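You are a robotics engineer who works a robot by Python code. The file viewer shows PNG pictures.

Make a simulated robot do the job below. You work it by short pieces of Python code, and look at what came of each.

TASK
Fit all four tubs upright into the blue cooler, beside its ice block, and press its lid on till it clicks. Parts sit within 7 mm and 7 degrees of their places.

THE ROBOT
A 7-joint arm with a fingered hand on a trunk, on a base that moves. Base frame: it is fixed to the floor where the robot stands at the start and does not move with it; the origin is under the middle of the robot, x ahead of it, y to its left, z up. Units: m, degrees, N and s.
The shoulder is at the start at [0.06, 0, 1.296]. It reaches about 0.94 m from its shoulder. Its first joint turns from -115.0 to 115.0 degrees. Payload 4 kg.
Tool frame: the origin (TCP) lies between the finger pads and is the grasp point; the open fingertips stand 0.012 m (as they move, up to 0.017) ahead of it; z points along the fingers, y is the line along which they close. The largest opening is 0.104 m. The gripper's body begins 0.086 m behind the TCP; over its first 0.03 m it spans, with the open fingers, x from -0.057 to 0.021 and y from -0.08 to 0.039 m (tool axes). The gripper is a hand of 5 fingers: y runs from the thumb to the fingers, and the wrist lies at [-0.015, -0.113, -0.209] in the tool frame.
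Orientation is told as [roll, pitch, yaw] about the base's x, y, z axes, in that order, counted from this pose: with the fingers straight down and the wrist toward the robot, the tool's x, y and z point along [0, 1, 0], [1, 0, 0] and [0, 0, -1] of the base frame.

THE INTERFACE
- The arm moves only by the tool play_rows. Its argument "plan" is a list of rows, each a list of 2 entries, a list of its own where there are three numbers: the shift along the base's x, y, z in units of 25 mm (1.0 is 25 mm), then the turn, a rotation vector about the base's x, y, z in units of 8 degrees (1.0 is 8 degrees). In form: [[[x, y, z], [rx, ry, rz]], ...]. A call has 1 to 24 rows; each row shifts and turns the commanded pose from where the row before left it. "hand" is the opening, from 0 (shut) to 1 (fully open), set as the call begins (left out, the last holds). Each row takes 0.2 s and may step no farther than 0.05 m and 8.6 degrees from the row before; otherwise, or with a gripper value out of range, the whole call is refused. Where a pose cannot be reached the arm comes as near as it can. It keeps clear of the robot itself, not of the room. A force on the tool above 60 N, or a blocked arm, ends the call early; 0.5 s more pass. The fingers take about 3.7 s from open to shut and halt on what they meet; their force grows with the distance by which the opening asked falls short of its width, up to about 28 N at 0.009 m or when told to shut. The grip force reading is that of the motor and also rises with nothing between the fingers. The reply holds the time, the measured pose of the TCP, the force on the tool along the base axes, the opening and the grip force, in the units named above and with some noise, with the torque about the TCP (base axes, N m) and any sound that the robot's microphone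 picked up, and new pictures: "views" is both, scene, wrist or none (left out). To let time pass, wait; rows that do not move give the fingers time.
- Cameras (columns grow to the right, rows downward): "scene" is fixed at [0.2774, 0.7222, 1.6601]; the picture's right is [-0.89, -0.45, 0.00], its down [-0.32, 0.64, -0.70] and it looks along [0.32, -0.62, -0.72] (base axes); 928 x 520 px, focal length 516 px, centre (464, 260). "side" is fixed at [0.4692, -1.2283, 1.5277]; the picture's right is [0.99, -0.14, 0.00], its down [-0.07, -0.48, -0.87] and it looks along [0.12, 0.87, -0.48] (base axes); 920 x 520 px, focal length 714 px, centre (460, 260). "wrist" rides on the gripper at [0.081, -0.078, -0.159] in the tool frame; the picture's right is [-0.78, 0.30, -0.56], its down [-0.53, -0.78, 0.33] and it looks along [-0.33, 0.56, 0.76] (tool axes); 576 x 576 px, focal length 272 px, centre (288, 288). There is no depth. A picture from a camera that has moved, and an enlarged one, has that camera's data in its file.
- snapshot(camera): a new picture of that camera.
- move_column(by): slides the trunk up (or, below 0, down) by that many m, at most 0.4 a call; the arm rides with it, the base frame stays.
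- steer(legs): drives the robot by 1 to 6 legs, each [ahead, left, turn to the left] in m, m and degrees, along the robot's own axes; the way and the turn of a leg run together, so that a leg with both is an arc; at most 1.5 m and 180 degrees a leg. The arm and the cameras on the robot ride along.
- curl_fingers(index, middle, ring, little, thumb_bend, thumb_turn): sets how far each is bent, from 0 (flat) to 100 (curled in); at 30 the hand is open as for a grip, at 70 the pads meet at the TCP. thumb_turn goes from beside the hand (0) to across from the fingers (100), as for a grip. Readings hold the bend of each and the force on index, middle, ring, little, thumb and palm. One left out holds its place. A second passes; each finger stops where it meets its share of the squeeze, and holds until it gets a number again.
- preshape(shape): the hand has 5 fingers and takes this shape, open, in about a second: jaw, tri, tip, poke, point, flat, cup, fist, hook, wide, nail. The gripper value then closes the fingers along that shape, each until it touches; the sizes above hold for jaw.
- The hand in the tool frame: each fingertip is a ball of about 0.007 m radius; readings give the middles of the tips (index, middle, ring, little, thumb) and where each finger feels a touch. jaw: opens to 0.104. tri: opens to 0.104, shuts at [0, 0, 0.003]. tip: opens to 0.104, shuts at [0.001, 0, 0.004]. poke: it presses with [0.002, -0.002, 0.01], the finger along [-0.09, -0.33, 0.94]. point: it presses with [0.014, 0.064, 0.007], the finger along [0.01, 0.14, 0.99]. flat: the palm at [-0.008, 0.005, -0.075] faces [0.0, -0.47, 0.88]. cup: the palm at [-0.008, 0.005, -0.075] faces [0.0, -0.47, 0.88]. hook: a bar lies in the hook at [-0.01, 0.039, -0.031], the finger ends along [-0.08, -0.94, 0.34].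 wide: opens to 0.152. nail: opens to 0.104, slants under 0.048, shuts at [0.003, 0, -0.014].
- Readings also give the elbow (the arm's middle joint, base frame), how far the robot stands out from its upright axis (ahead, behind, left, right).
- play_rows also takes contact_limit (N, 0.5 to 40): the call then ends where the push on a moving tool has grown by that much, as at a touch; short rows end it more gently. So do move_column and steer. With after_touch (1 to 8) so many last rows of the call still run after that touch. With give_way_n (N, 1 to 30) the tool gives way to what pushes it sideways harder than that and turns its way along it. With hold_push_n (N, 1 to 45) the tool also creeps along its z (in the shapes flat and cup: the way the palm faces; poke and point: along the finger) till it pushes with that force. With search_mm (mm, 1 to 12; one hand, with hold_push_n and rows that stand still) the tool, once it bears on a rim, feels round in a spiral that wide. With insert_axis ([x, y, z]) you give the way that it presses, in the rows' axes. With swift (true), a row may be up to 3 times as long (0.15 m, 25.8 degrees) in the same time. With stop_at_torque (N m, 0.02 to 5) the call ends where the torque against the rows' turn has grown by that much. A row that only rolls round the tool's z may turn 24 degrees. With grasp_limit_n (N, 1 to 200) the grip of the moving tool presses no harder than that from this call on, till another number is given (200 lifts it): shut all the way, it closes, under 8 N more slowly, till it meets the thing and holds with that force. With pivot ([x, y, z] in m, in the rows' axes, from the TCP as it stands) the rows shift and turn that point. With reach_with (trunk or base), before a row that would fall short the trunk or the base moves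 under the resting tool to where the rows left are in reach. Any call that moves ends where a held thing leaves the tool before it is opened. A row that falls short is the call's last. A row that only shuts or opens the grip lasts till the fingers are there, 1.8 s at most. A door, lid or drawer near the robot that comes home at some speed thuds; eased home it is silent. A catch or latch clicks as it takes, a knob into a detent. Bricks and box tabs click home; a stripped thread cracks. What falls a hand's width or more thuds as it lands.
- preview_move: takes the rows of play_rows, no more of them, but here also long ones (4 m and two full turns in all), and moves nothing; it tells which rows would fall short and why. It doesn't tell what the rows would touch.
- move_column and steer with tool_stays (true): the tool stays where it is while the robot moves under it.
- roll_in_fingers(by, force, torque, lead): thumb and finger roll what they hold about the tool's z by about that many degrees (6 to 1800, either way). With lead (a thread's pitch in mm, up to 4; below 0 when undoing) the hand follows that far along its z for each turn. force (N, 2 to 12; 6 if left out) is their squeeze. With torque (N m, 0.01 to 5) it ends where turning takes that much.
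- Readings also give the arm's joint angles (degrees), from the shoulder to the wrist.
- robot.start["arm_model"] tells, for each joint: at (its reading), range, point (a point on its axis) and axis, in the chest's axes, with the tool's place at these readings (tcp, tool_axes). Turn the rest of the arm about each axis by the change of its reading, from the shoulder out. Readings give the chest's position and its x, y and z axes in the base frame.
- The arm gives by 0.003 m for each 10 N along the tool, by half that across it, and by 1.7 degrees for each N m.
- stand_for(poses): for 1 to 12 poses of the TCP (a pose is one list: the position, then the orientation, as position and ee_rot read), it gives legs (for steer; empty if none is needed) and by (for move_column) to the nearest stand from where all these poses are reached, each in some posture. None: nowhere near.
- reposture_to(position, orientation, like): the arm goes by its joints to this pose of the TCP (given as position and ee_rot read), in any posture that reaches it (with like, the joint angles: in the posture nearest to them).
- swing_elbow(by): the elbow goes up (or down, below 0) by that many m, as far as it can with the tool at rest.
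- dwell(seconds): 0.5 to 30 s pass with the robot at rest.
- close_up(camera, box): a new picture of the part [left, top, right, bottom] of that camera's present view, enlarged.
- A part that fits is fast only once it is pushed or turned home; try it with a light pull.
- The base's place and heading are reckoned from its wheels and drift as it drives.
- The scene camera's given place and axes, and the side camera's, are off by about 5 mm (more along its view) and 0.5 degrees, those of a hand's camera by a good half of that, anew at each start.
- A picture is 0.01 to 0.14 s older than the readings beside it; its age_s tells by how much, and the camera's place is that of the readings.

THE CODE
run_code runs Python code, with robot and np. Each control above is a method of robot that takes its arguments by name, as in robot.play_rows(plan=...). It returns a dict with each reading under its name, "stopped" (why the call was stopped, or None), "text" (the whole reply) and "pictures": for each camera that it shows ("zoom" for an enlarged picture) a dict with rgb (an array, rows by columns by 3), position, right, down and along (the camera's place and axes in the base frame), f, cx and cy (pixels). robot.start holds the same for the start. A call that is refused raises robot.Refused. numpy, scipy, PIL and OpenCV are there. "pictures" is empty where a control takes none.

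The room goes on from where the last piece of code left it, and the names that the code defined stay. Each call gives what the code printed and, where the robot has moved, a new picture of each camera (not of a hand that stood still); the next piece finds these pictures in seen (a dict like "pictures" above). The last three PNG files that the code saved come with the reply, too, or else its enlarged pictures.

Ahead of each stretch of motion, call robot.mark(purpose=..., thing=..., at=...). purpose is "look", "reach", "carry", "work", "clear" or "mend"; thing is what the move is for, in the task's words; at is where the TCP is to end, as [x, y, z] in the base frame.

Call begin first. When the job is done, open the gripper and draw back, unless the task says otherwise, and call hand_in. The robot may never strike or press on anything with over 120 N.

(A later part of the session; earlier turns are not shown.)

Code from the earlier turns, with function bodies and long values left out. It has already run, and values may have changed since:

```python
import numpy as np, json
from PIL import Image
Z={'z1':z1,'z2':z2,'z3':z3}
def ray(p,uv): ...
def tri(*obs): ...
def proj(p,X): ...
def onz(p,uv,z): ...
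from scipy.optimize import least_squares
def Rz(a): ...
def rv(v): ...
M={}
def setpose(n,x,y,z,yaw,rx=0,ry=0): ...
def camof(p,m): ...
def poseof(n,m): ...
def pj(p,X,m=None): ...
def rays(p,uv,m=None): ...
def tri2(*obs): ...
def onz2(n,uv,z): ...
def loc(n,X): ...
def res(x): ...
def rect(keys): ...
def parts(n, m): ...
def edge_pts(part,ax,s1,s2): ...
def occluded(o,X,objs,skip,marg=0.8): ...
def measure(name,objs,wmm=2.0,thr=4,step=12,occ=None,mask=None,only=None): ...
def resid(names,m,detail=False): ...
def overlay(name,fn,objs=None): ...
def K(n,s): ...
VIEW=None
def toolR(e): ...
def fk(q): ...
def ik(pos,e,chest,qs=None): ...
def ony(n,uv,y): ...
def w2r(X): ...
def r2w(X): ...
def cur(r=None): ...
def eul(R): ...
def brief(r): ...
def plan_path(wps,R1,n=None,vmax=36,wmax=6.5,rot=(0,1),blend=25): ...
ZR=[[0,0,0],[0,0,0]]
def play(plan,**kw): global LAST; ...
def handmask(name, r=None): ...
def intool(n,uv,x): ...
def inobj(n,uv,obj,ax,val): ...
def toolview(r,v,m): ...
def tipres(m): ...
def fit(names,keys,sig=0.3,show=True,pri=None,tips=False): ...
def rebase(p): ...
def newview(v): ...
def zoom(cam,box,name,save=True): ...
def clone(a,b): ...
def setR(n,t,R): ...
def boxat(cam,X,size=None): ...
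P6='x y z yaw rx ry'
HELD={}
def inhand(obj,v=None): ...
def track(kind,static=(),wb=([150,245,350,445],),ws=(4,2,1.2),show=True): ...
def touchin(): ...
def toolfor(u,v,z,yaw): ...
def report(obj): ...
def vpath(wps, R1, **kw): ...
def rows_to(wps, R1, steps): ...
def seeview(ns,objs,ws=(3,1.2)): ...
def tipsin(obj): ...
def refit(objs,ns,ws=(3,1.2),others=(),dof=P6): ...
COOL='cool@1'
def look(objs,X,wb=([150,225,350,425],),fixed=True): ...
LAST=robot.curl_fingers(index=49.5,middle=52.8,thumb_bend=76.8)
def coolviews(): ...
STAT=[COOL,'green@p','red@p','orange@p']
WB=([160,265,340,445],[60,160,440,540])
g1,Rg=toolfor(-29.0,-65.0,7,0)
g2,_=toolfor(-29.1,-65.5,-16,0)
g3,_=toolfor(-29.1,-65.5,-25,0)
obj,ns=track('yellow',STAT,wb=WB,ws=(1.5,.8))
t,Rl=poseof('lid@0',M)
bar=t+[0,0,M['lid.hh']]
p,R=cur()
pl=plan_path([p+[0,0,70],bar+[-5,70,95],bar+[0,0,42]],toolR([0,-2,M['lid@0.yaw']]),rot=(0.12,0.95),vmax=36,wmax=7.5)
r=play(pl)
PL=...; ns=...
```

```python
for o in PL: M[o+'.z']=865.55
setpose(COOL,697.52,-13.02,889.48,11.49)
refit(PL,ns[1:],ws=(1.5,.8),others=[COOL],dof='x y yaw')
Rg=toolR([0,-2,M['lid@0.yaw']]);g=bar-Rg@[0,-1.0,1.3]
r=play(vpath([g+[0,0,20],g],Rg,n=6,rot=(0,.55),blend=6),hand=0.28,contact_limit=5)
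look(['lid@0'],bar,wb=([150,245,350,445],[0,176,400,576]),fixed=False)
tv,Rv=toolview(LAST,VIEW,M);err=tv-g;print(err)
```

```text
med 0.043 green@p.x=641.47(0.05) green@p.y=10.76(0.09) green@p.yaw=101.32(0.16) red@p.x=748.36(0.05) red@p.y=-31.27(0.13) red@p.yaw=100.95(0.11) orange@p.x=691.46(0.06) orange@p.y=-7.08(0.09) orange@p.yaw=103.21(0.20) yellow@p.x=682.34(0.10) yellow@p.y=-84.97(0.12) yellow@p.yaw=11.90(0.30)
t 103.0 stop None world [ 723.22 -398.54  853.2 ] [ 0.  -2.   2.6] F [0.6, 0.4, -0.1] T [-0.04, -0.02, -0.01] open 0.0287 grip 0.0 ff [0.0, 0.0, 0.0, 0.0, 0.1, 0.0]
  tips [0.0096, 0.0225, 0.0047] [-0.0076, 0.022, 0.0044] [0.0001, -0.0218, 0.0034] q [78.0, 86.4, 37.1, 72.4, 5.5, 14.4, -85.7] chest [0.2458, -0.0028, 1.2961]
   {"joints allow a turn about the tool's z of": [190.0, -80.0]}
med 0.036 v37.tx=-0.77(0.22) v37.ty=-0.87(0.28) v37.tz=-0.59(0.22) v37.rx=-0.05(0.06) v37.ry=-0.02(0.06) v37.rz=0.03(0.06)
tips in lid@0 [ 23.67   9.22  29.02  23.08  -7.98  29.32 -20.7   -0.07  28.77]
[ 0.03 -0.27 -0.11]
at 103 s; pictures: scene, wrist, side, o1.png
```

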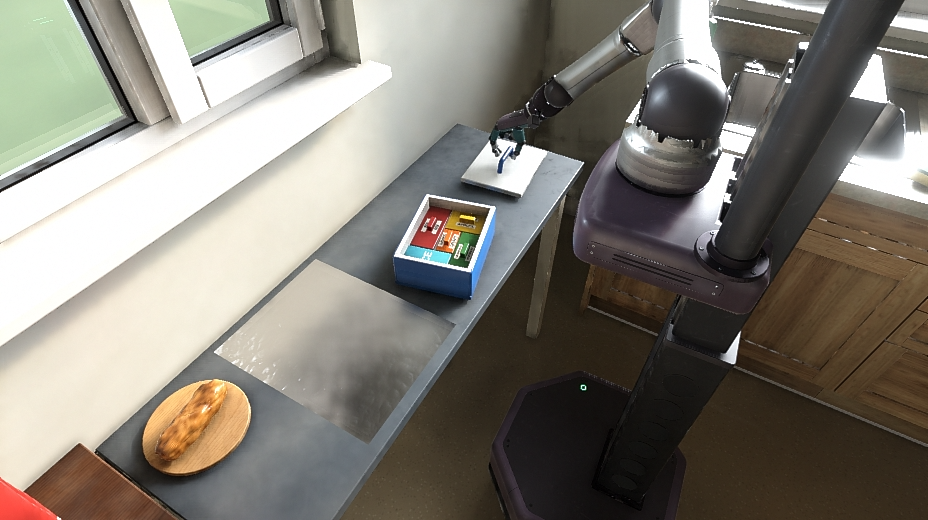

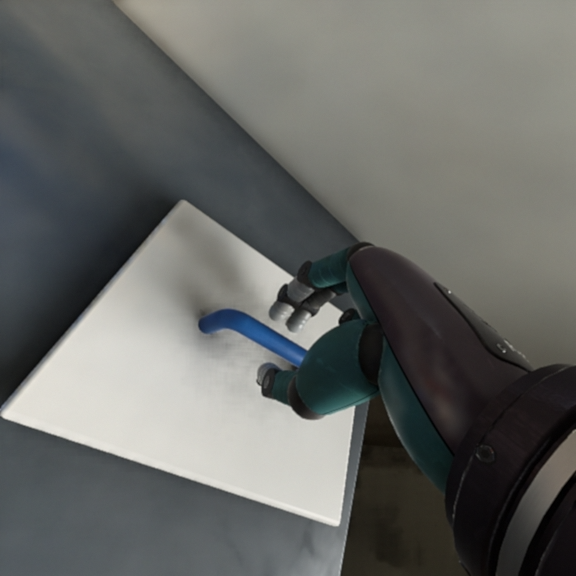

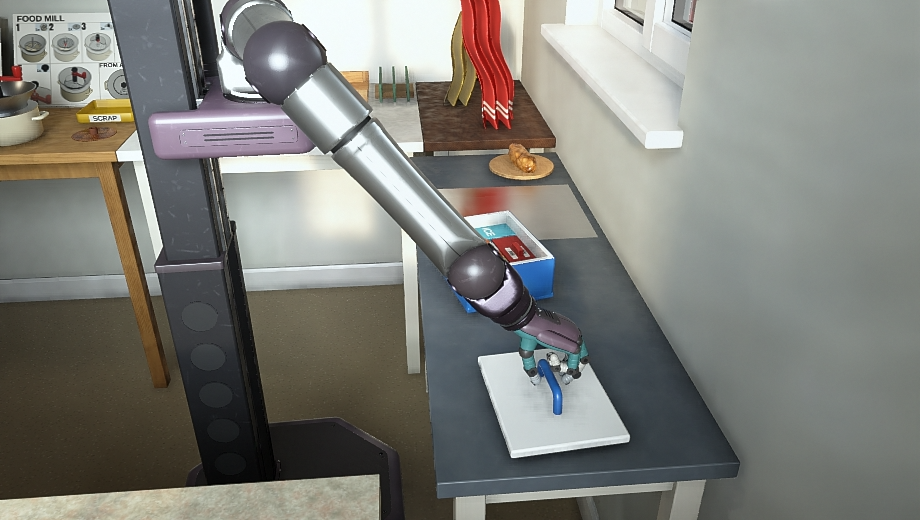

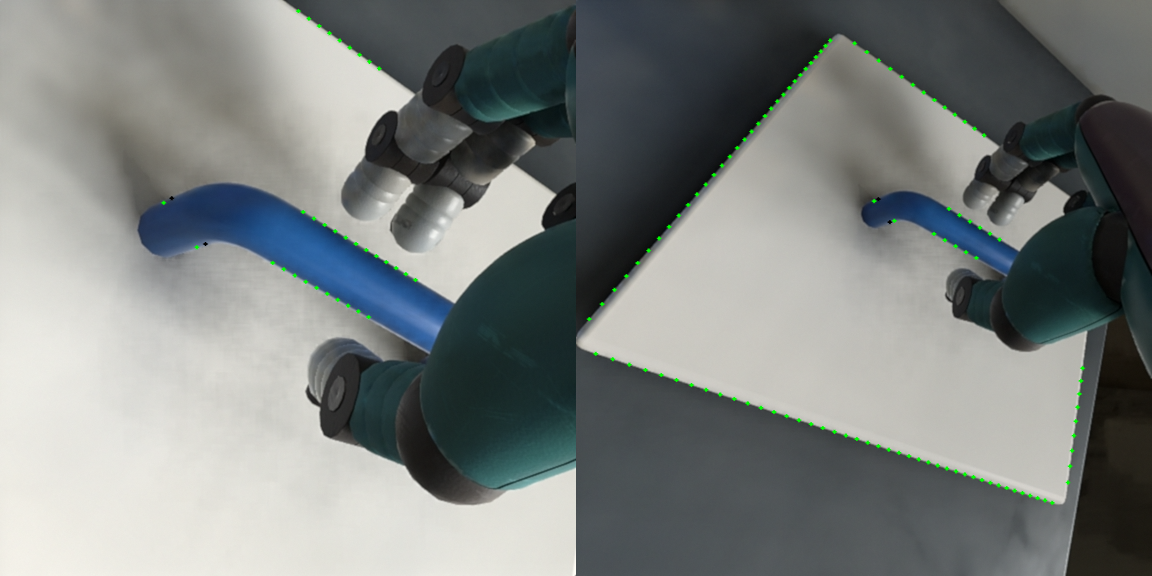

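```python
r=play([ZR]*5,hand=0,grasp_limit_n=20);print(LAST['bend'])
t,R=poseof('lid@0',M);tv,Rv=toolview(LAST,VIEW,M);HELD['t']=(t-tv)@Rv;HELD['R']=Rv.T@R;touchin()
WB=([150,245,350,445],[0,176,400,576])
if r['finger forces'][4]>10 and min(r['finger forces'][:2])>3:
    robot.mark(purpose='carry',thing="cooler's lid",at=(w2r(toolfor(0,0,13,0)[0])/1000).round(4).tolist())
    p,R=cur();r=play(plan_path([p+[0,0,25]],None,n=4))
obj,ns=track('lid',wb=WB,ws=(6,3,1.2));touchin()
```

```text
t 105.3 stop None world [ 723.32 -398.34  852.7 ] [ 0.  -2.   2.6] F [0.1, -0.3, -0.4] T [-0.04, 0.0, -0.01] open 0.0071 grip 20.2 ff [9.7, 9.1, 0.0, 0.0, 18.7, 0.0]
  tips [0.0086, 0.0097, 0.0039] [-0.01, 0.0086, 0.0037] [-0.0002, -0.0132, 0.0028] q [78.0, 86.5, 37.2, 72.3, 5.5, 14.4, -85.7] chest [0.2459, -0.0029, 1.2961]
   {'mean force': [0.05, 0.19, 0.07], 'touch': [[0.009, 0.0054, 0.0025], [-0.0096, 0.0057, 0.0033], None, None, [0.0001, -0.0087, 0.0019]], "joints allow a turn about the tool's z of": [190.0, -80.0]}
[68.0, 68.0, 100.0, 100.0, 65.0, 100.0]
 touch i [ 6.61  8.9  30.12]
 touch m [ 6.85 -9.7  29.35]
 touch t [-7.55  0.06 30.23]
 tips [ 10.95   8.48  28.87   9.76 -10.12  29.05 -12.01  -0.22  29.18]
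t 106.7 stop None world [ 724.11 -397.74  875.6 ] [ 0.  -2.   2.7] F [0.3, -0.9, -1.9] T [0.03, 0.04, 0.02] open 0.0073 grip 19.6 ff [9.2, 10.0, 0.0, 0.0, 19.5, 0.0]
  tips [0.0092, 0.0093, 0.0044] [-0.01, 0.0086, 0.0037] [-0.0013, -0.0131, 0.002] q [78.2, 82.8, 36.9, 75.0, 6.0, 14.8, -84.1] chest [0.246, -0.003, 1.2961]
   {'touch': [[0.0087, 0.0049, 0.0031], [-0.0108, 0.0049, 0.0027], None, None, [-0.0009, -0.0082, 0.0029]], "joints allow a turn about the tool's z of": [200.0, -90.0]}
med 0.027 v38.tx=-1.39(0.27) v38.ty=-1.58(0.37) v38.tz=0.81(0.28) v38.rx=-0.04(0.07) v38.ry=-0.01(0.07) v38.rz=-0.02(0.06) lid@38.x=720.52(0.09) lid@38.y=-399.95(0.25) lid@38.z=844.50(0.18) lid@38.yaw=2.24(0.06) lid@38.rx=0.12(0.06) lid@38.ry=1.17(0.08)
in hand [-0.36 -3.34 31.88] [-0.45  3.17  0.21]
 touch i [ 6.56  9.21 29.16]
 touch m [  6.69 -10.28  29.63]
 touch t [-6.45 -0.49 28.67]
 tips [ 11.03   9.74  28.1   10.43  -9.46  28.83 -11.39  -0.92  29.3 ]
at 107 s; pictures: scene, wrist, side, o1.png, o2.png, o3.png
```

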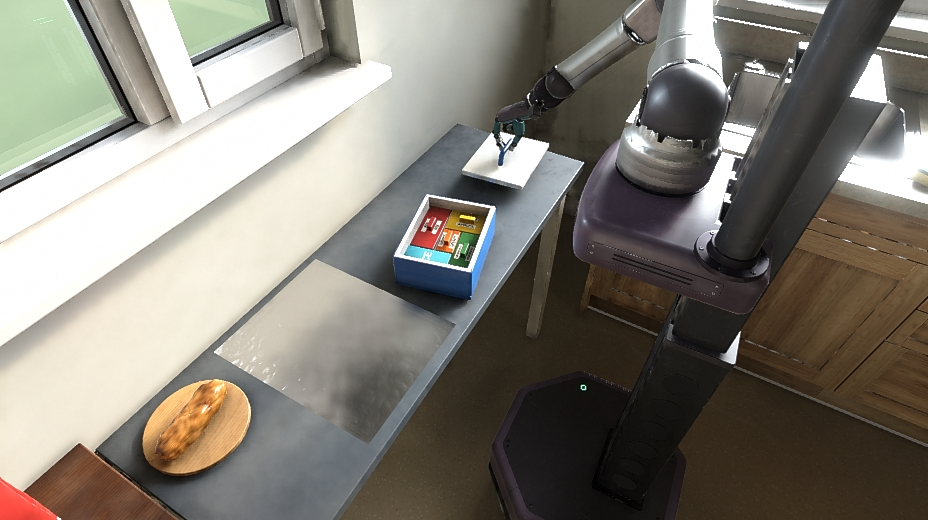

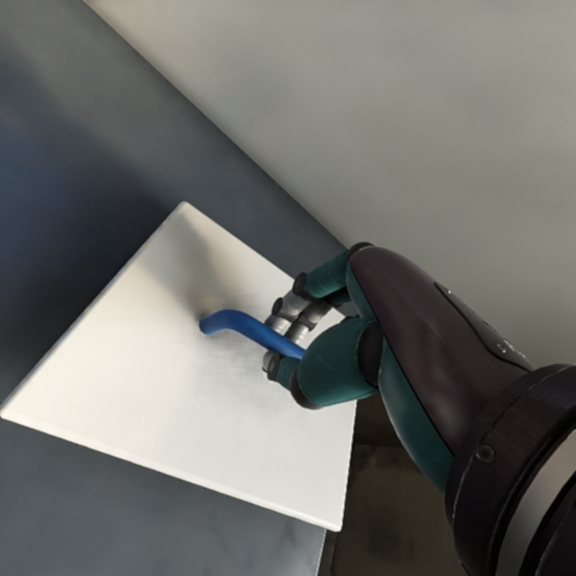

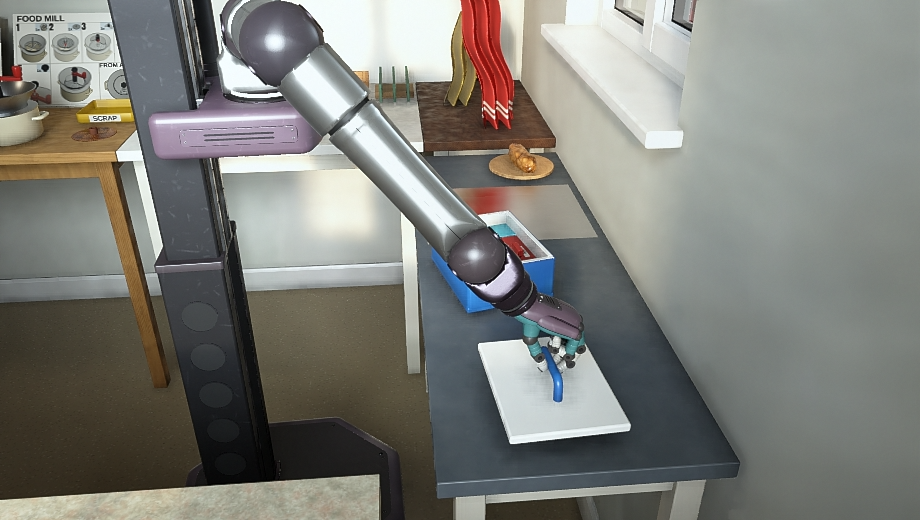

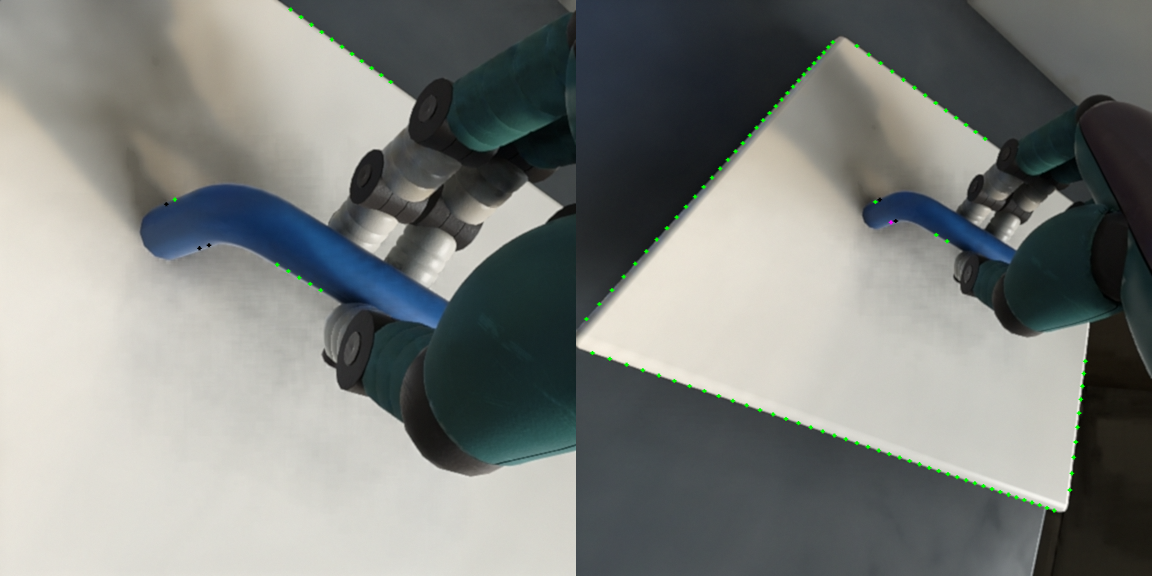

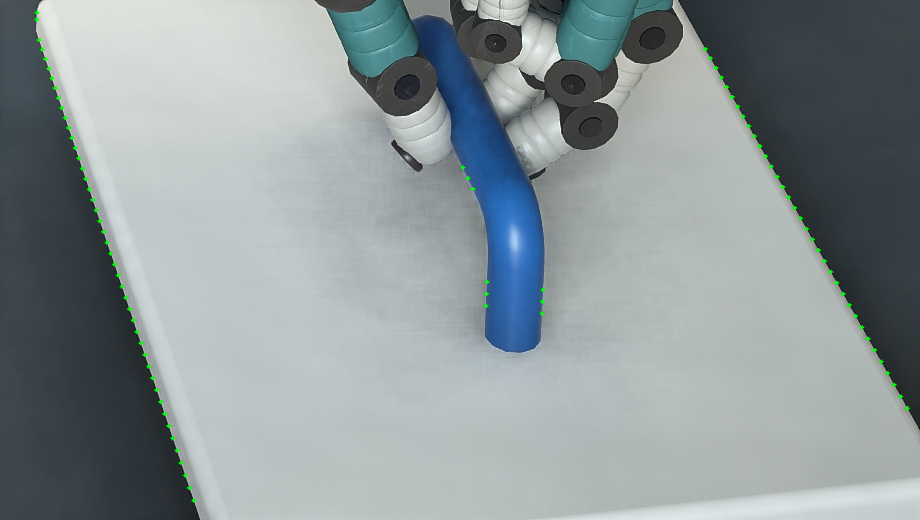

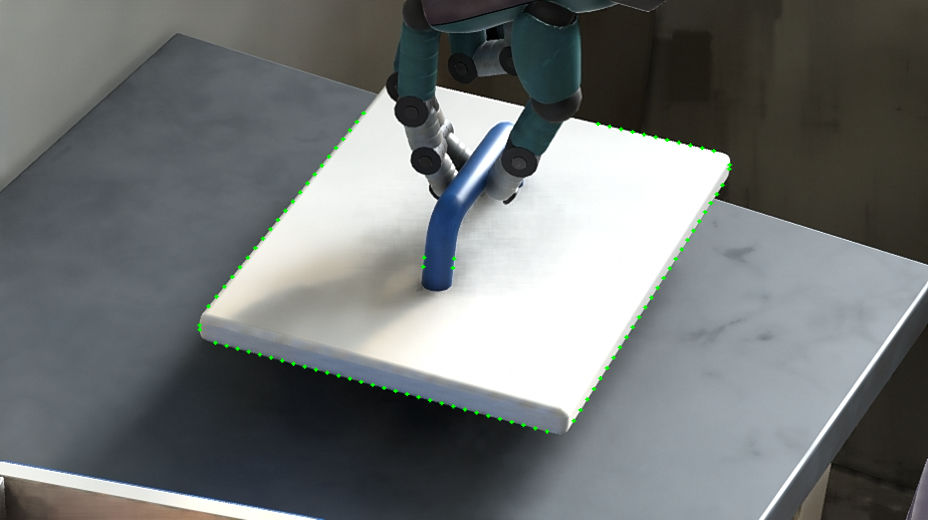

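```python
g,Rg=toolfor(0,0,30,0);p,R=cur()
pl=plan_path([[p[0]-3,p[1]+45,g[2]+22],g+[3,-45,20],g],Rg,vmax=30,blend=35)
print(len(pl),robot.preview_move(plan=pl)['text'])
r=play(pl)
_b=boxat
def boxat(cam,X,size=None): return _b(cam,np.array(X)-[0,0,30],size or 215)
obj,ns=track('lid',[COOL],wb=WB,ws=(4,2,1.0));touchin()
def rep2(obj): print(obj,'in cooler',loc(COOL,poseof(obj,M)[0]),'yaw',round(M[obj+'.yaw']-M[COOL+'.yaw'],2),'tilt',round(M[obj+'.rx'],2),round(M[obj+'.ry'],2))
rep2(obj)
```

```text
18 every row is in reach
fingertips at the last pose, as now bent (base frame): [[0.703, -0.006, 0.95], [0.706, -0.025, 0.95], [0.693, -0.042, 1.019], [0.693, -0.054, 1.023], [0.683, -0.02, 0.951]]
t 110.8 stop None world [695.85 -15.43 953.8 ] [-0.4 -3.2 12.1] F [-0.3, 0.3, -2.3] T [0.0, 0.0, 0.01] open 0.0074 grip 19.7 ff [8.7, 10.1, 0.0, 0.0, 18.7, 0.0]
  tips [0.0078, 0.0085, 0.0044] [-0.0099, 0.01, 0.0036] [-0.0019, -0.013, 0.0025] q [58.4, 72.1, 46.3, 127.7, 14.8, -37.5, -75.6] chest [0.2463, -0.002, 1.297]
   {'touch': [[0.0084, 0.005, 0.0035], [-0.0099, 0.0047, 0.0032], None, None, [-0.0019, -0.0088, 0.0018]], "joints allow a turn about the tool's z of": [190.0, -220.0]}
med 0.034 v39.tx=0.90(0.24) v39.ty=0.54(0.29) v39.tz=0.28(0.22) v39.rx=-0.01(0.06) v39.ry=-0.03(0.06) v39.rz=-0.01(0.06) lid@39.x=695.43(0.07) lid@39.y=-16.39(0.09) lid@39.z=921.97(0.07) lid@39.yaw=12.91(0.05) lid@39.rx=-0.06(0.04) lid@39.ry=-0.06(0.05)
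in hand [-0.89 -3.47 32.04] [0.82 3.18 0.35]
 touch i [ 7.01  9.36 28.91]
 touch m [ 6.42 -8.93 29.3 ]
 touch t [-7.01 -0.73 29.9 ]
 tips [ 10.54   8.7   28.21  11.74  -9.01  29.2  -11.17  -0.68  28.97]
lid@39 in cooler [-2.72 -2.89 32.49] yaw 1.42 tilt -0.06 -0.06
at 111 s; pictures: scene, wrist, side, o1.png, o2.png, o3.png
```

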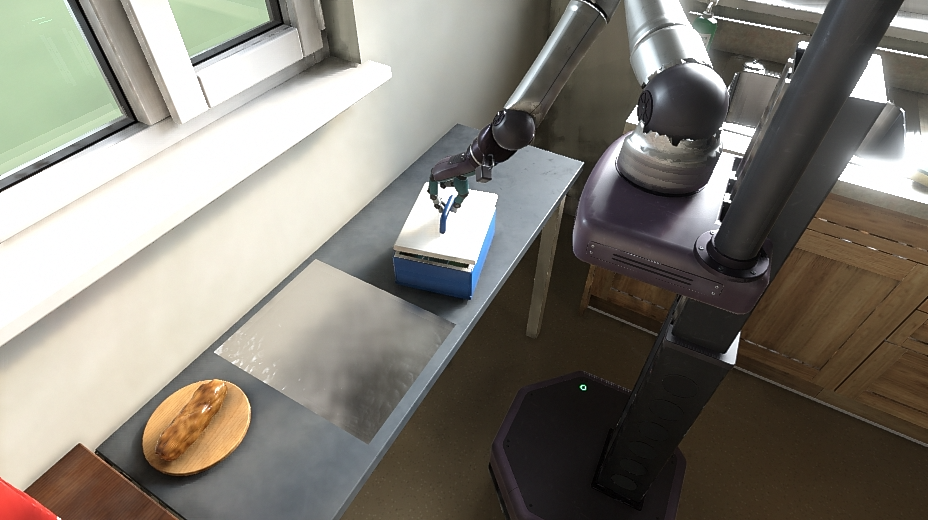

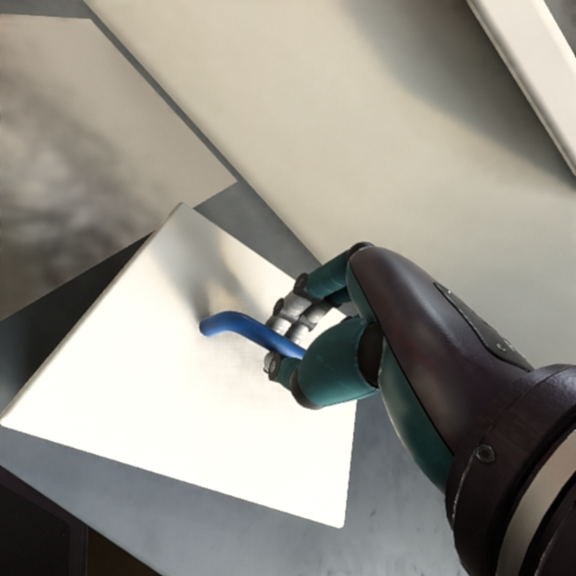

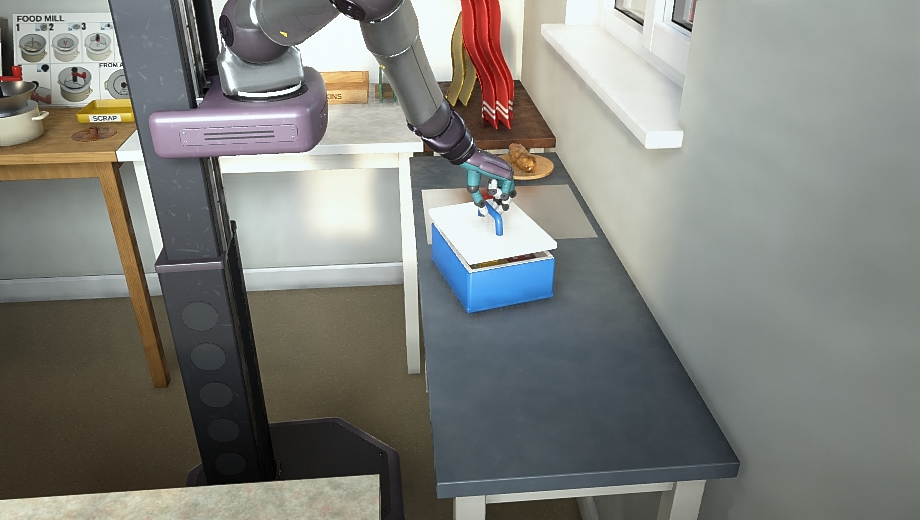

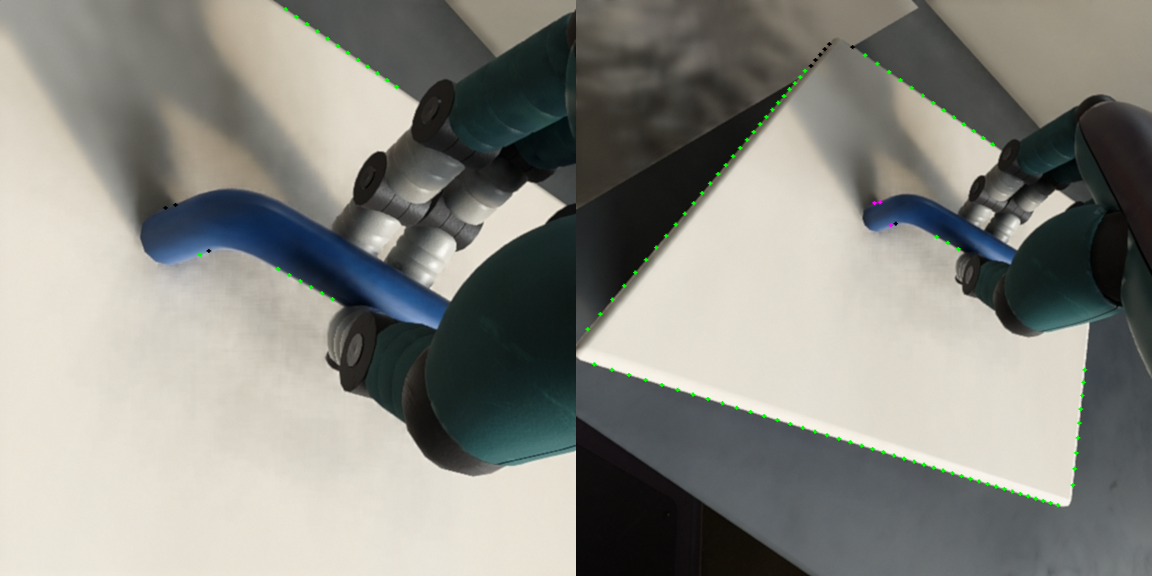

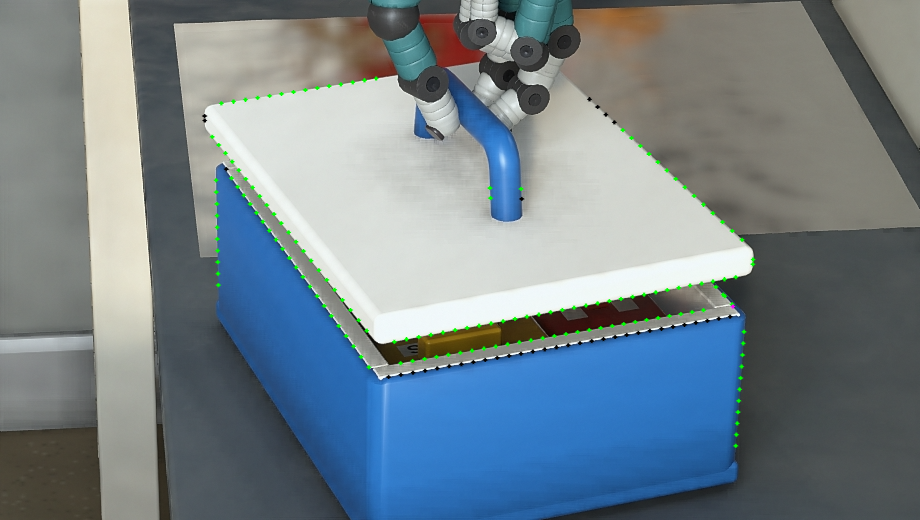

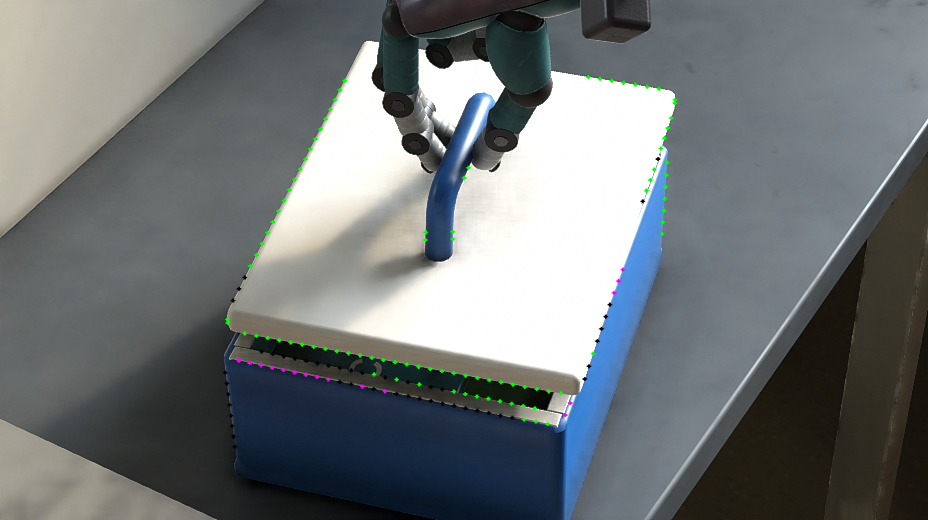

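```python
g1,Rg=toolfor(-0.2,-0.3,24.5,0)
r=play(rows_to([g1],Rg,[3])+[ZR],contact_limit=3)
obj,ns=track('lid',[COOL],wb=WB,ws=(3,1.0),show=False);rep2(obj)
e=loc(COOL,poseof(obj,M)[0])
if r['stopped'] is None and np.abs(e[:2]).max()<2:
    g1,Rg=toolfor(0,0,e[2]-1,0);g2,_=toolfor(0,0,11,0)
    r=play(rows_to([g1,g2],Rg,[2,8])+[ZR,ZR],contact_limit=5)
    obj,ns=track('lid',[COOL],wb=WB,ws=(3,1.0));touchin();rep2(obj)
```

```text
t 111.9 stop None world [698.83  -9.62 944.6 ] [-0.4 -3.1 11.1] F [0.4, 0.1, -2.5] T [0.01, -0.01, 0.01] open 0.0074 grip 19.7 ff [8.7, 10.1, 0.0, 0.0, 18.7, 0.1]
  tips [0.0078, 0.0085, 0.0044] [-0.0099, 0.01, 0.0036] [-0.0019, -0.013, 0.0025] q [57.0, 73.9, 45.9, 126.9, 14.8, -39.4, -74.9] chest [0.2464, -0.002, 1.2971]
   {'touch': [[0.0078, 0.005, 0.0031], [-0.0098, 0.0055, 0.0031], None, None, [-0.0022, -0.0094, 0.0015]], "joints allow a turn about the tool's z of": [180.0, -220.0]}
med 0.024 v40.tx=-0.10(0.25) v40.ty=-0.20(0.29) v40.tz=1.06(0.22) v40.rx=-0.02(0.06) v40.ry=-0.02(0.06) v40.rz=0.01(0.06) lid@40.x=697.32(0.07) lid@40.y=-11.23(0.09) lid@40.z=913.61(0.07) lid@40.yaw=12.00(0.05) lid@40.rx=0.17(0.04) lid@40.ry=0.05(0.06)
in hand [-0.81 -3.46 31.98] [0.88 3.14 0.61]
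lid@40 in cooler [ 0.16  1.79 24.13] yaw 0.51 tilt 0.17 0.05
t 114.6 stop stopped in row 11: the force on the tool changed by as much as was asked; the commanded pose now lies on the row's line, as far along as the tool got world [698.64 -11.92 935.6 ] [-0.3 -3.1 10.5] F [0.9, 0.7, 1.2] T [-0.01, -0.02, -0.01] open 0.0076 grip 20.1 ff [9.3, 10.2, 0.0, 0.0, 18.9, 0.0]
  tips [0.0078, 0.0085, 0.0044] [-0.01, 0.0088, 0.0032] [-0.0019, -0.013, 0.0025] q [56.8, 75.5, 45.0, 126.1, 13.5, -40.1, -74.3] chest [0.2462, -0.002, 1.297]
   {'touch': [[0.0083, 0.0051, 0.0035], [-0.0101, 0.0054, 0.0031], None, None, [-0.002, -0.0091, 0.0021]], "joints allow a turn about the tool's z of": [170.0, -220.0], 'stopped in row 11': "the force on the tool changed by as much as was asked; the commanded pose now lies on the row's line, as far along as the tool got"}
med 0.051 v41.tx=0.48(0.25) v41.ty=0.09(0.29) v41.tz=-0.28(0.23) v41.rx=0.07(0.07) v41.ry=-0.03(0.07) v41.rz=-0.01(0.06) lid@41.x=697.68(0.07) lid@41.y=-13.14(0.12) lid@41.z=903.59(0.09) lid@41.yaw=11.43(0.06) lid@41.rx=0.36(0.06) lid@41.ry=0.13(0.06)
in hand [-1.05 -3.48 31.56] [0.91 3.2  0.61]
 touch i [ 7.16  9.53 28.39]
 touch m [ 7.13 -8.86 29.01]
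 touch t [-7.27 -0.52 29.11]
 tips [ 10.59   8.97  27.69  10.53  -8.82  29.09 -11.14  -0.36  28.49]
lid@41 in cooler [ 0.13 -0.15 14.11] yaw -0.06 tilt 0.36 0.13
at 115 s; pictures: scene, wrist, side, o1.png, o2.png, o3.png
```

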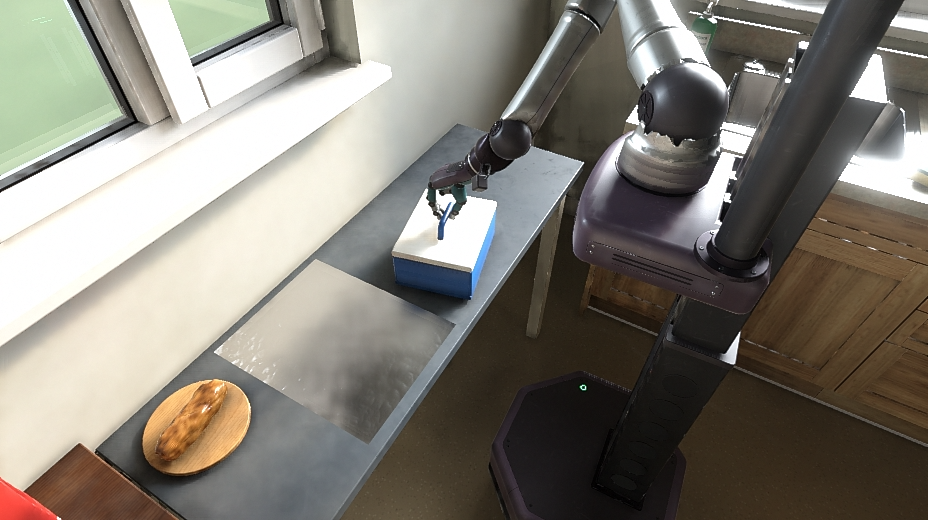

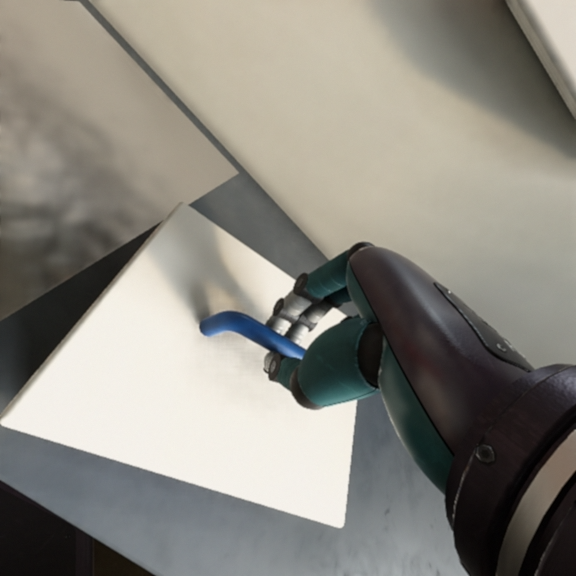

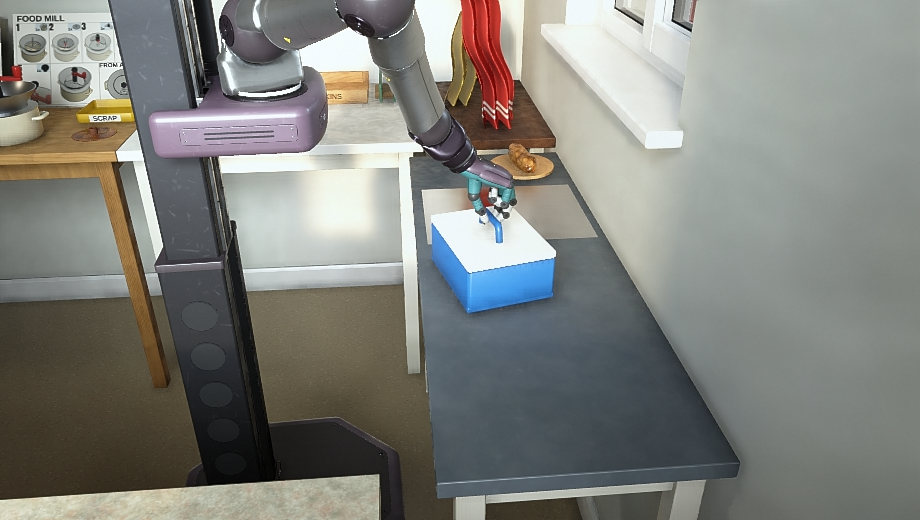

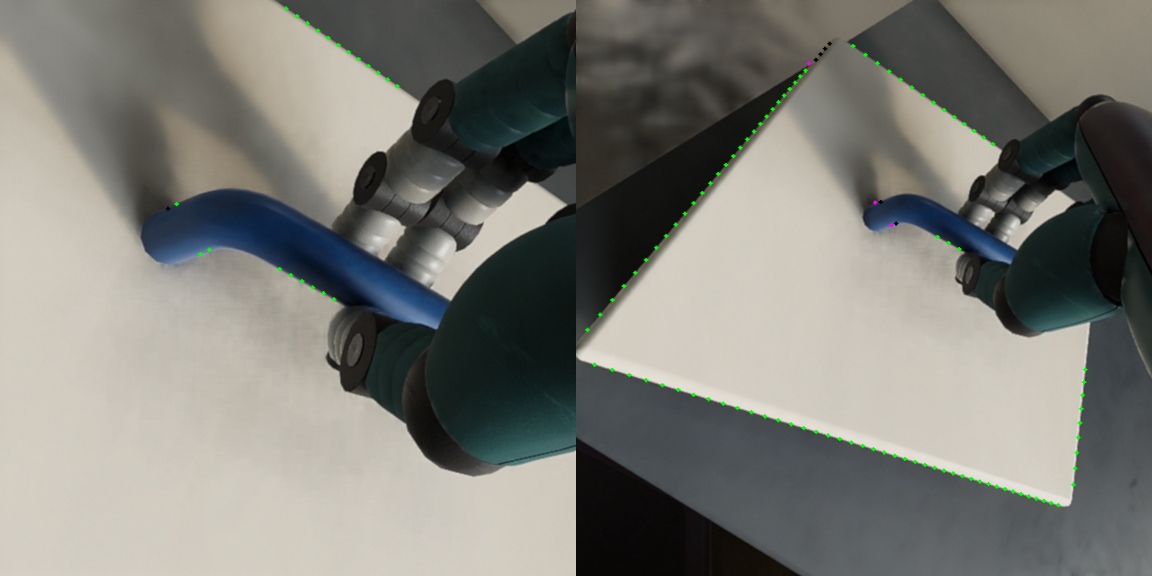

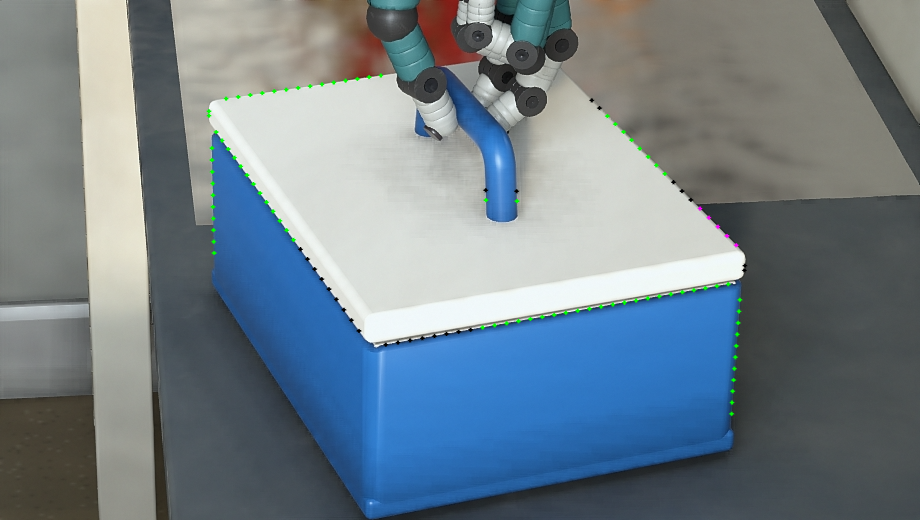

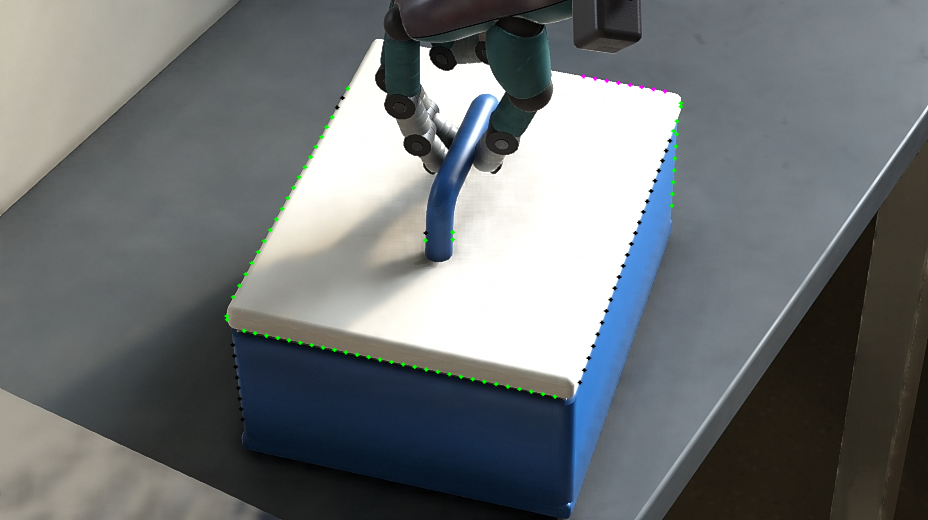

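```python
p,R=cur()
robot.mark(purpose='work',thing="cooler's lid",at=(w2r(p-[0,0,2])/1000).round(4).tolist())
r=play([[[0,0,-1.0/25],[0,0,0]]]*8+[ZR]*3,contact_limit=22,grasp_limit_n=27)
print(r['text'])
obj,ns=track('lid',[COOL],wb=WB,ws=(3,1.0));touchin();rep2(obj)
```

```text
t 117.3 stop None world [699.64 -12.32 928.3 ] [-0.2 -3.1 10.2] F [0.3, -2.1, -1.5] T [0.05, -0.07, -0.1] open 0.0006 grip 27.4 ff [10.4, 0.2, 0.0, 0.0, 22.9, 0.0]
  tips [0.0099, 0.003, 0.0019] [-0.0104, -0.0011, 0.0009] [-0.0002, -0.0025, -0.0008] q [56.8, 77.0, 44.3, 125.3, 12.2, -40.4, -74.1] chest [0.2463, -0.0024, 1.2971]
   {'mean force': [-0.2, -1.68, -1.14], 'touch': [[0.0121, 0.008, -0.0133], None, None, None, [-0.0012, -0.0028, -0.0067]], "joints allow a turn about the tool's z of": [160.0, -220.0]}
time_s: 117.3
position: [0.6983, -0.0153, 0.9283]
ee_rot: [-0.2, -3.1, 10.0]
force: [0.3, -2.1, -1.5]
mean force: [-0.2, -1.68, -1.14]
ft_torque: [0.05, -0.07, -0.1]
opening: 0.0006
grip_force: 27.4
shape: tri
bend: [71.0, 73.0, 100.0, 100.0, 69.0, 100.0]
finger forces: [10.4, 0.2, 0.0, 0.0, 22.9, 0.0]
fingertips: [[0.0099, 0.003, 0.0019], [-0.0104, -0.0011, 0.0009], [-0.0247, -0.0042, -0.0658], [-0.0373, -0.0058, -0.0704], [-0.0002, -0.0025, -0.0008]]
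touch: [[0.0121, 0.008, -0.0133], -, -, -, [-0.0012, -0.0028, -0.0067]]
joint angles: [56.8, 77.0, 44.3, 125.3, 12.2, -40.4, -74.1]
elbow: [0.4919, -0.2855, 1.3747]
joints allow a turn about the tool's z of: [160.0, -220.0]
trunk travel left (down, up): [-0.877, 0.113]
robot x, y, heading: [0.2453, -0.0002, 0.1]
stands out: [0.497, 0.276, 0.276, 0.37]
chest position: [0.2463, -0.0024, 1.2971]
chest axes: [[1.0, -0.0004, -0.0013], [0.0004, 1.0, 0.0005], [0.0013, -0.0005, 1.0]]
med 0.093 v42.tx=0.45(0.33) v42.ty=-0.47(0.78) v42.tz=-0.49(0.70) v42.rx=0.00(0.08) v42.ry=-0.01(0.08) v42.rz=0.03(0.07) lid@42.x=699.53(0.20) lid@42.y=-12.79(0.77) lid@42.z=894.46(0.50) lid@42.yaw=11.92(0.11) lid@42.rx=1.03(0.28) lid@42.ry=-1.12(0.24)
in hand [ 0.18 -2.43 33.29] [1.65 1.83 1.01]
 touch i [ 9.31 12.48 46.68]
 touch t [-1.67 -0.62 39.97]
 tips [  4.73  10.14  31.37   0.   -10.01  32.59  -1.15   0.26  34.07]
lid@42 in cooler [ 2.01 -0.17  4.98] yaw 0.43 tilt 1.03 -1.12
at 117 s; pictures: scene, wrist, side, o1.png, o2.png, o3.png
```

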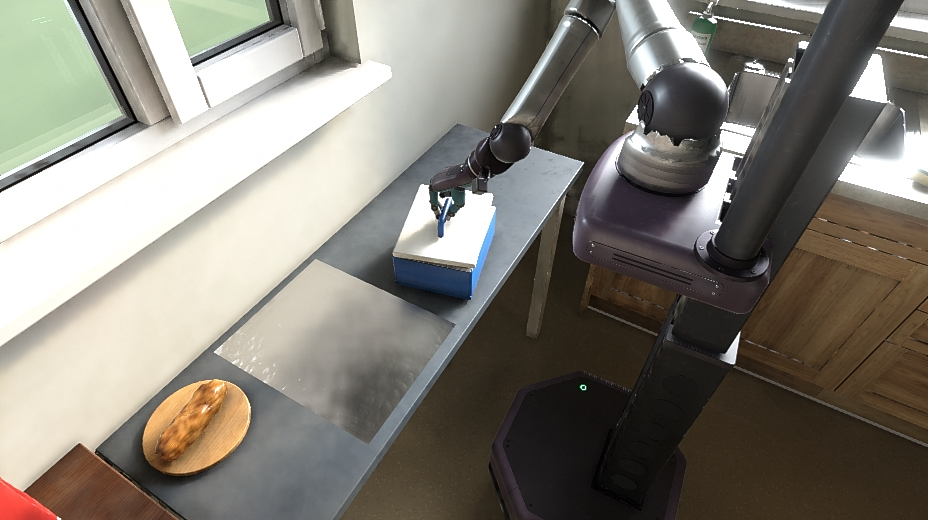

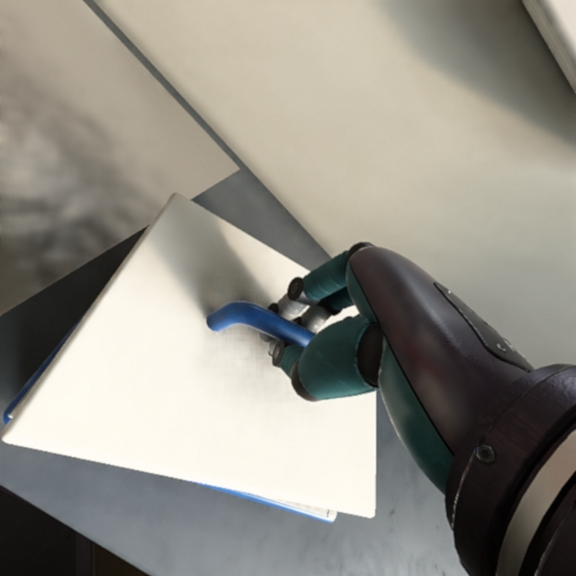

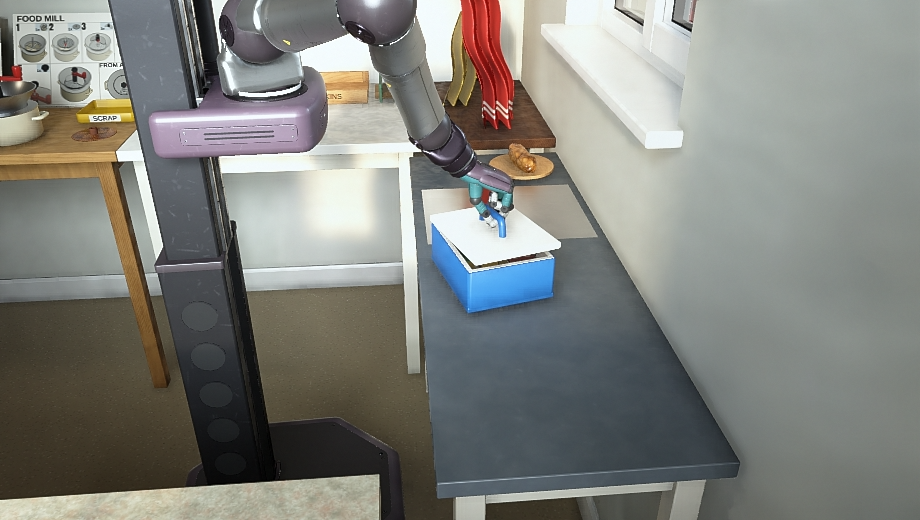

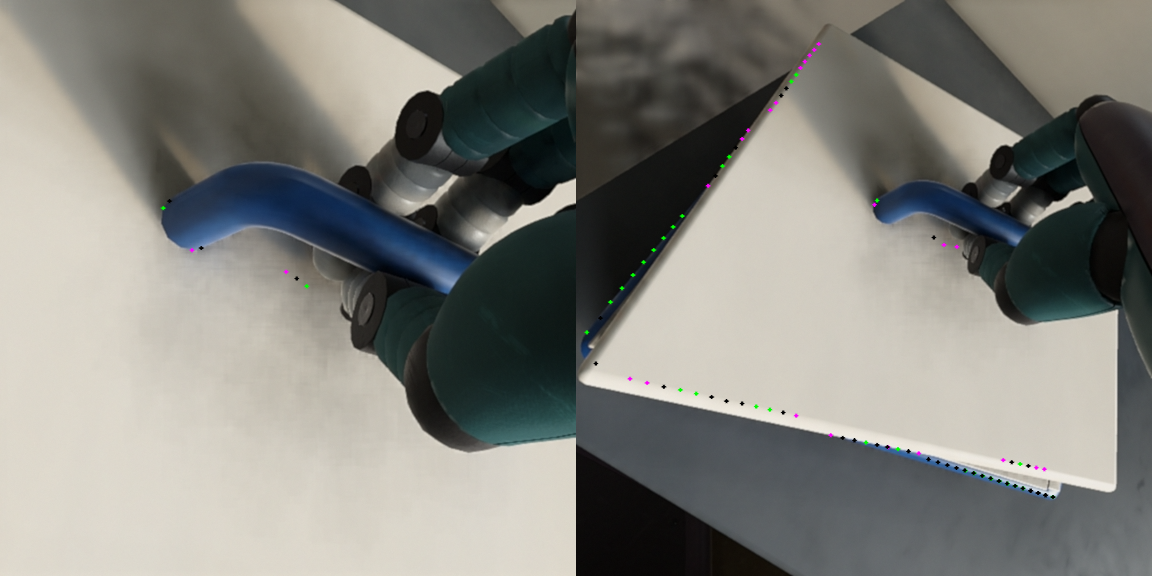

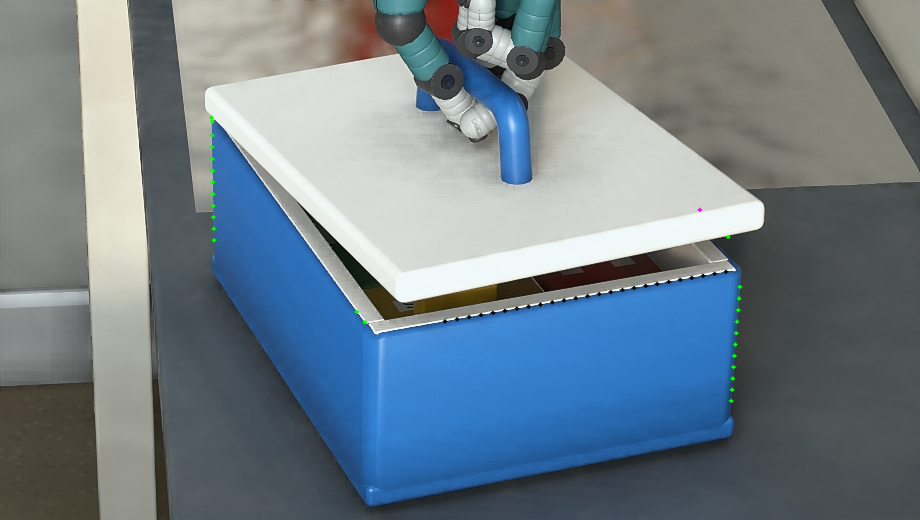

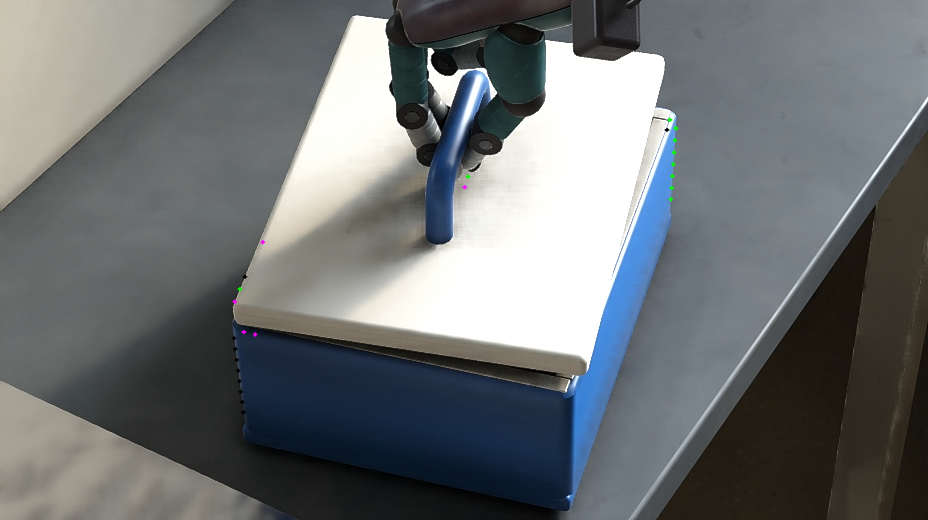

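```python
a,b=M['lid.a']-1,M['lid.b']-1
cor=[(ns[-2],(208,88),(-a,b)),(ns[-2],(397,272),(-a,-b)),(ns[-2],(762,201),(a,-b)),(ns[-1],(234,305),(a,b)),(ns[-1],(586,357),(-a,b)),(ns[-1],(663,56),(-a,-b)),(ns[-1],(353,16),(a,-b))]
keys=K(obj,P6)
def f(x):
    m=dict(M);m.update(zip(keys,x));t,R=poseof(obj,m)
    return np.concatenate([pj(Z[n],t+R@[c[0],c[1],-1])-uv for n,uv,c in cor])
s=least_squares(f,[M[k] for k in keys]);M.update(zip(keys,s.x.tolist()));print(s.fun);rep2(obj)
for w in (3,1.2):
    for n in ns: handmask(n);measure(n,[obj,COOL],w)
    fit(ns,K(VIEW,'tx ty tz rx ry rz')+keys,sig=w/4,pri={VIEW+'.'+a:(0,1.) for a in('tx','ty','tz')})
inhand(obj);touchin();rep2(obj)
t,R=poseof(obj,M)
print('bar in tool',HELD['t']+HELD['R']@[0,0,M['lid.hh']],'bar in cooler',loc(COOL,t+R@[0,0,M['lid.hh']]))
print('plug corners',loc(COOL,t+np.array([[sa*73.5,sb*98.5,-21] for sa in(-1,1) for sb in(-1,1)])@R.T))
overlay(ns[-2],'o2.png');
```

```text
[-4.13 -2.84  1.08  2.77  1.32  1.01 -1.09  1.72 -2.03  2.61  1.1  -2.7   0.32 -2.94]
lid@42 in cooler [ 2.82 -0.78 25.2 ] yaw 3.81 tilt -2.89 -0.22
med 0.045 v42.tx=-0.33(0.39) v42.ty=-0.57(0.44) v42.tz=-0.05(0.42) v42.rx=-0.02(0.07) v42.ry=0.01(0.08) v42.rz=0.01(0.08) lid@42.x=700.75(0.17) lid@42.y=-13.41(0.28) lid@42.z=913.38(0.20) lid@42.yaw=15.35(0.14) lid@42.rx=-2.76(0.12) lid@42.ry=-0.38(0.15)
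med 0.046 v42.tx=-0.45(0.29) v42.ty=-0.56(0.30) v42.tz=0.05(0.25) v42.rx=-0.03(0.07) v42.ry=0.02(0.07) v42.rz=0.00(0.06) lid@42.x=700.75(0.08) lid@42.y=-13.42(0.12) lid@42.z=913.38(0.09) lid@42.yaw=15.36(0.07) lid@42.rx=-2.76(0.05) lid@42.ry=-0.35(0.06)
in hand [-0.67  0.7  15.03] [ 5.3   3.21 -2.55]
 touch i [ 6.71 10.93 29.24]
 touch t [-4.83 -1.05 21.46]
 tips [  2.45   9.79  13.7   -3.51 -10.06  13.56  -4.09   0.15  15.63]
lid@42 in cooler [ 3.09 -1.04 23.9 ] yaw 3.87 tilt -2.76 -0.35
bar in tool [  0.74   2.48 -16.6 ] bar in cooler [ 3.2   0.5  55.57]
plug corners [[ -63.67 -105.16    8.16]
 [ -76.97   91.16   -1.31]
 [  83.    -95.27    7.16]
 [  69.69  101.05   -2.31]]
at 117 s; pictures: o2.png
```

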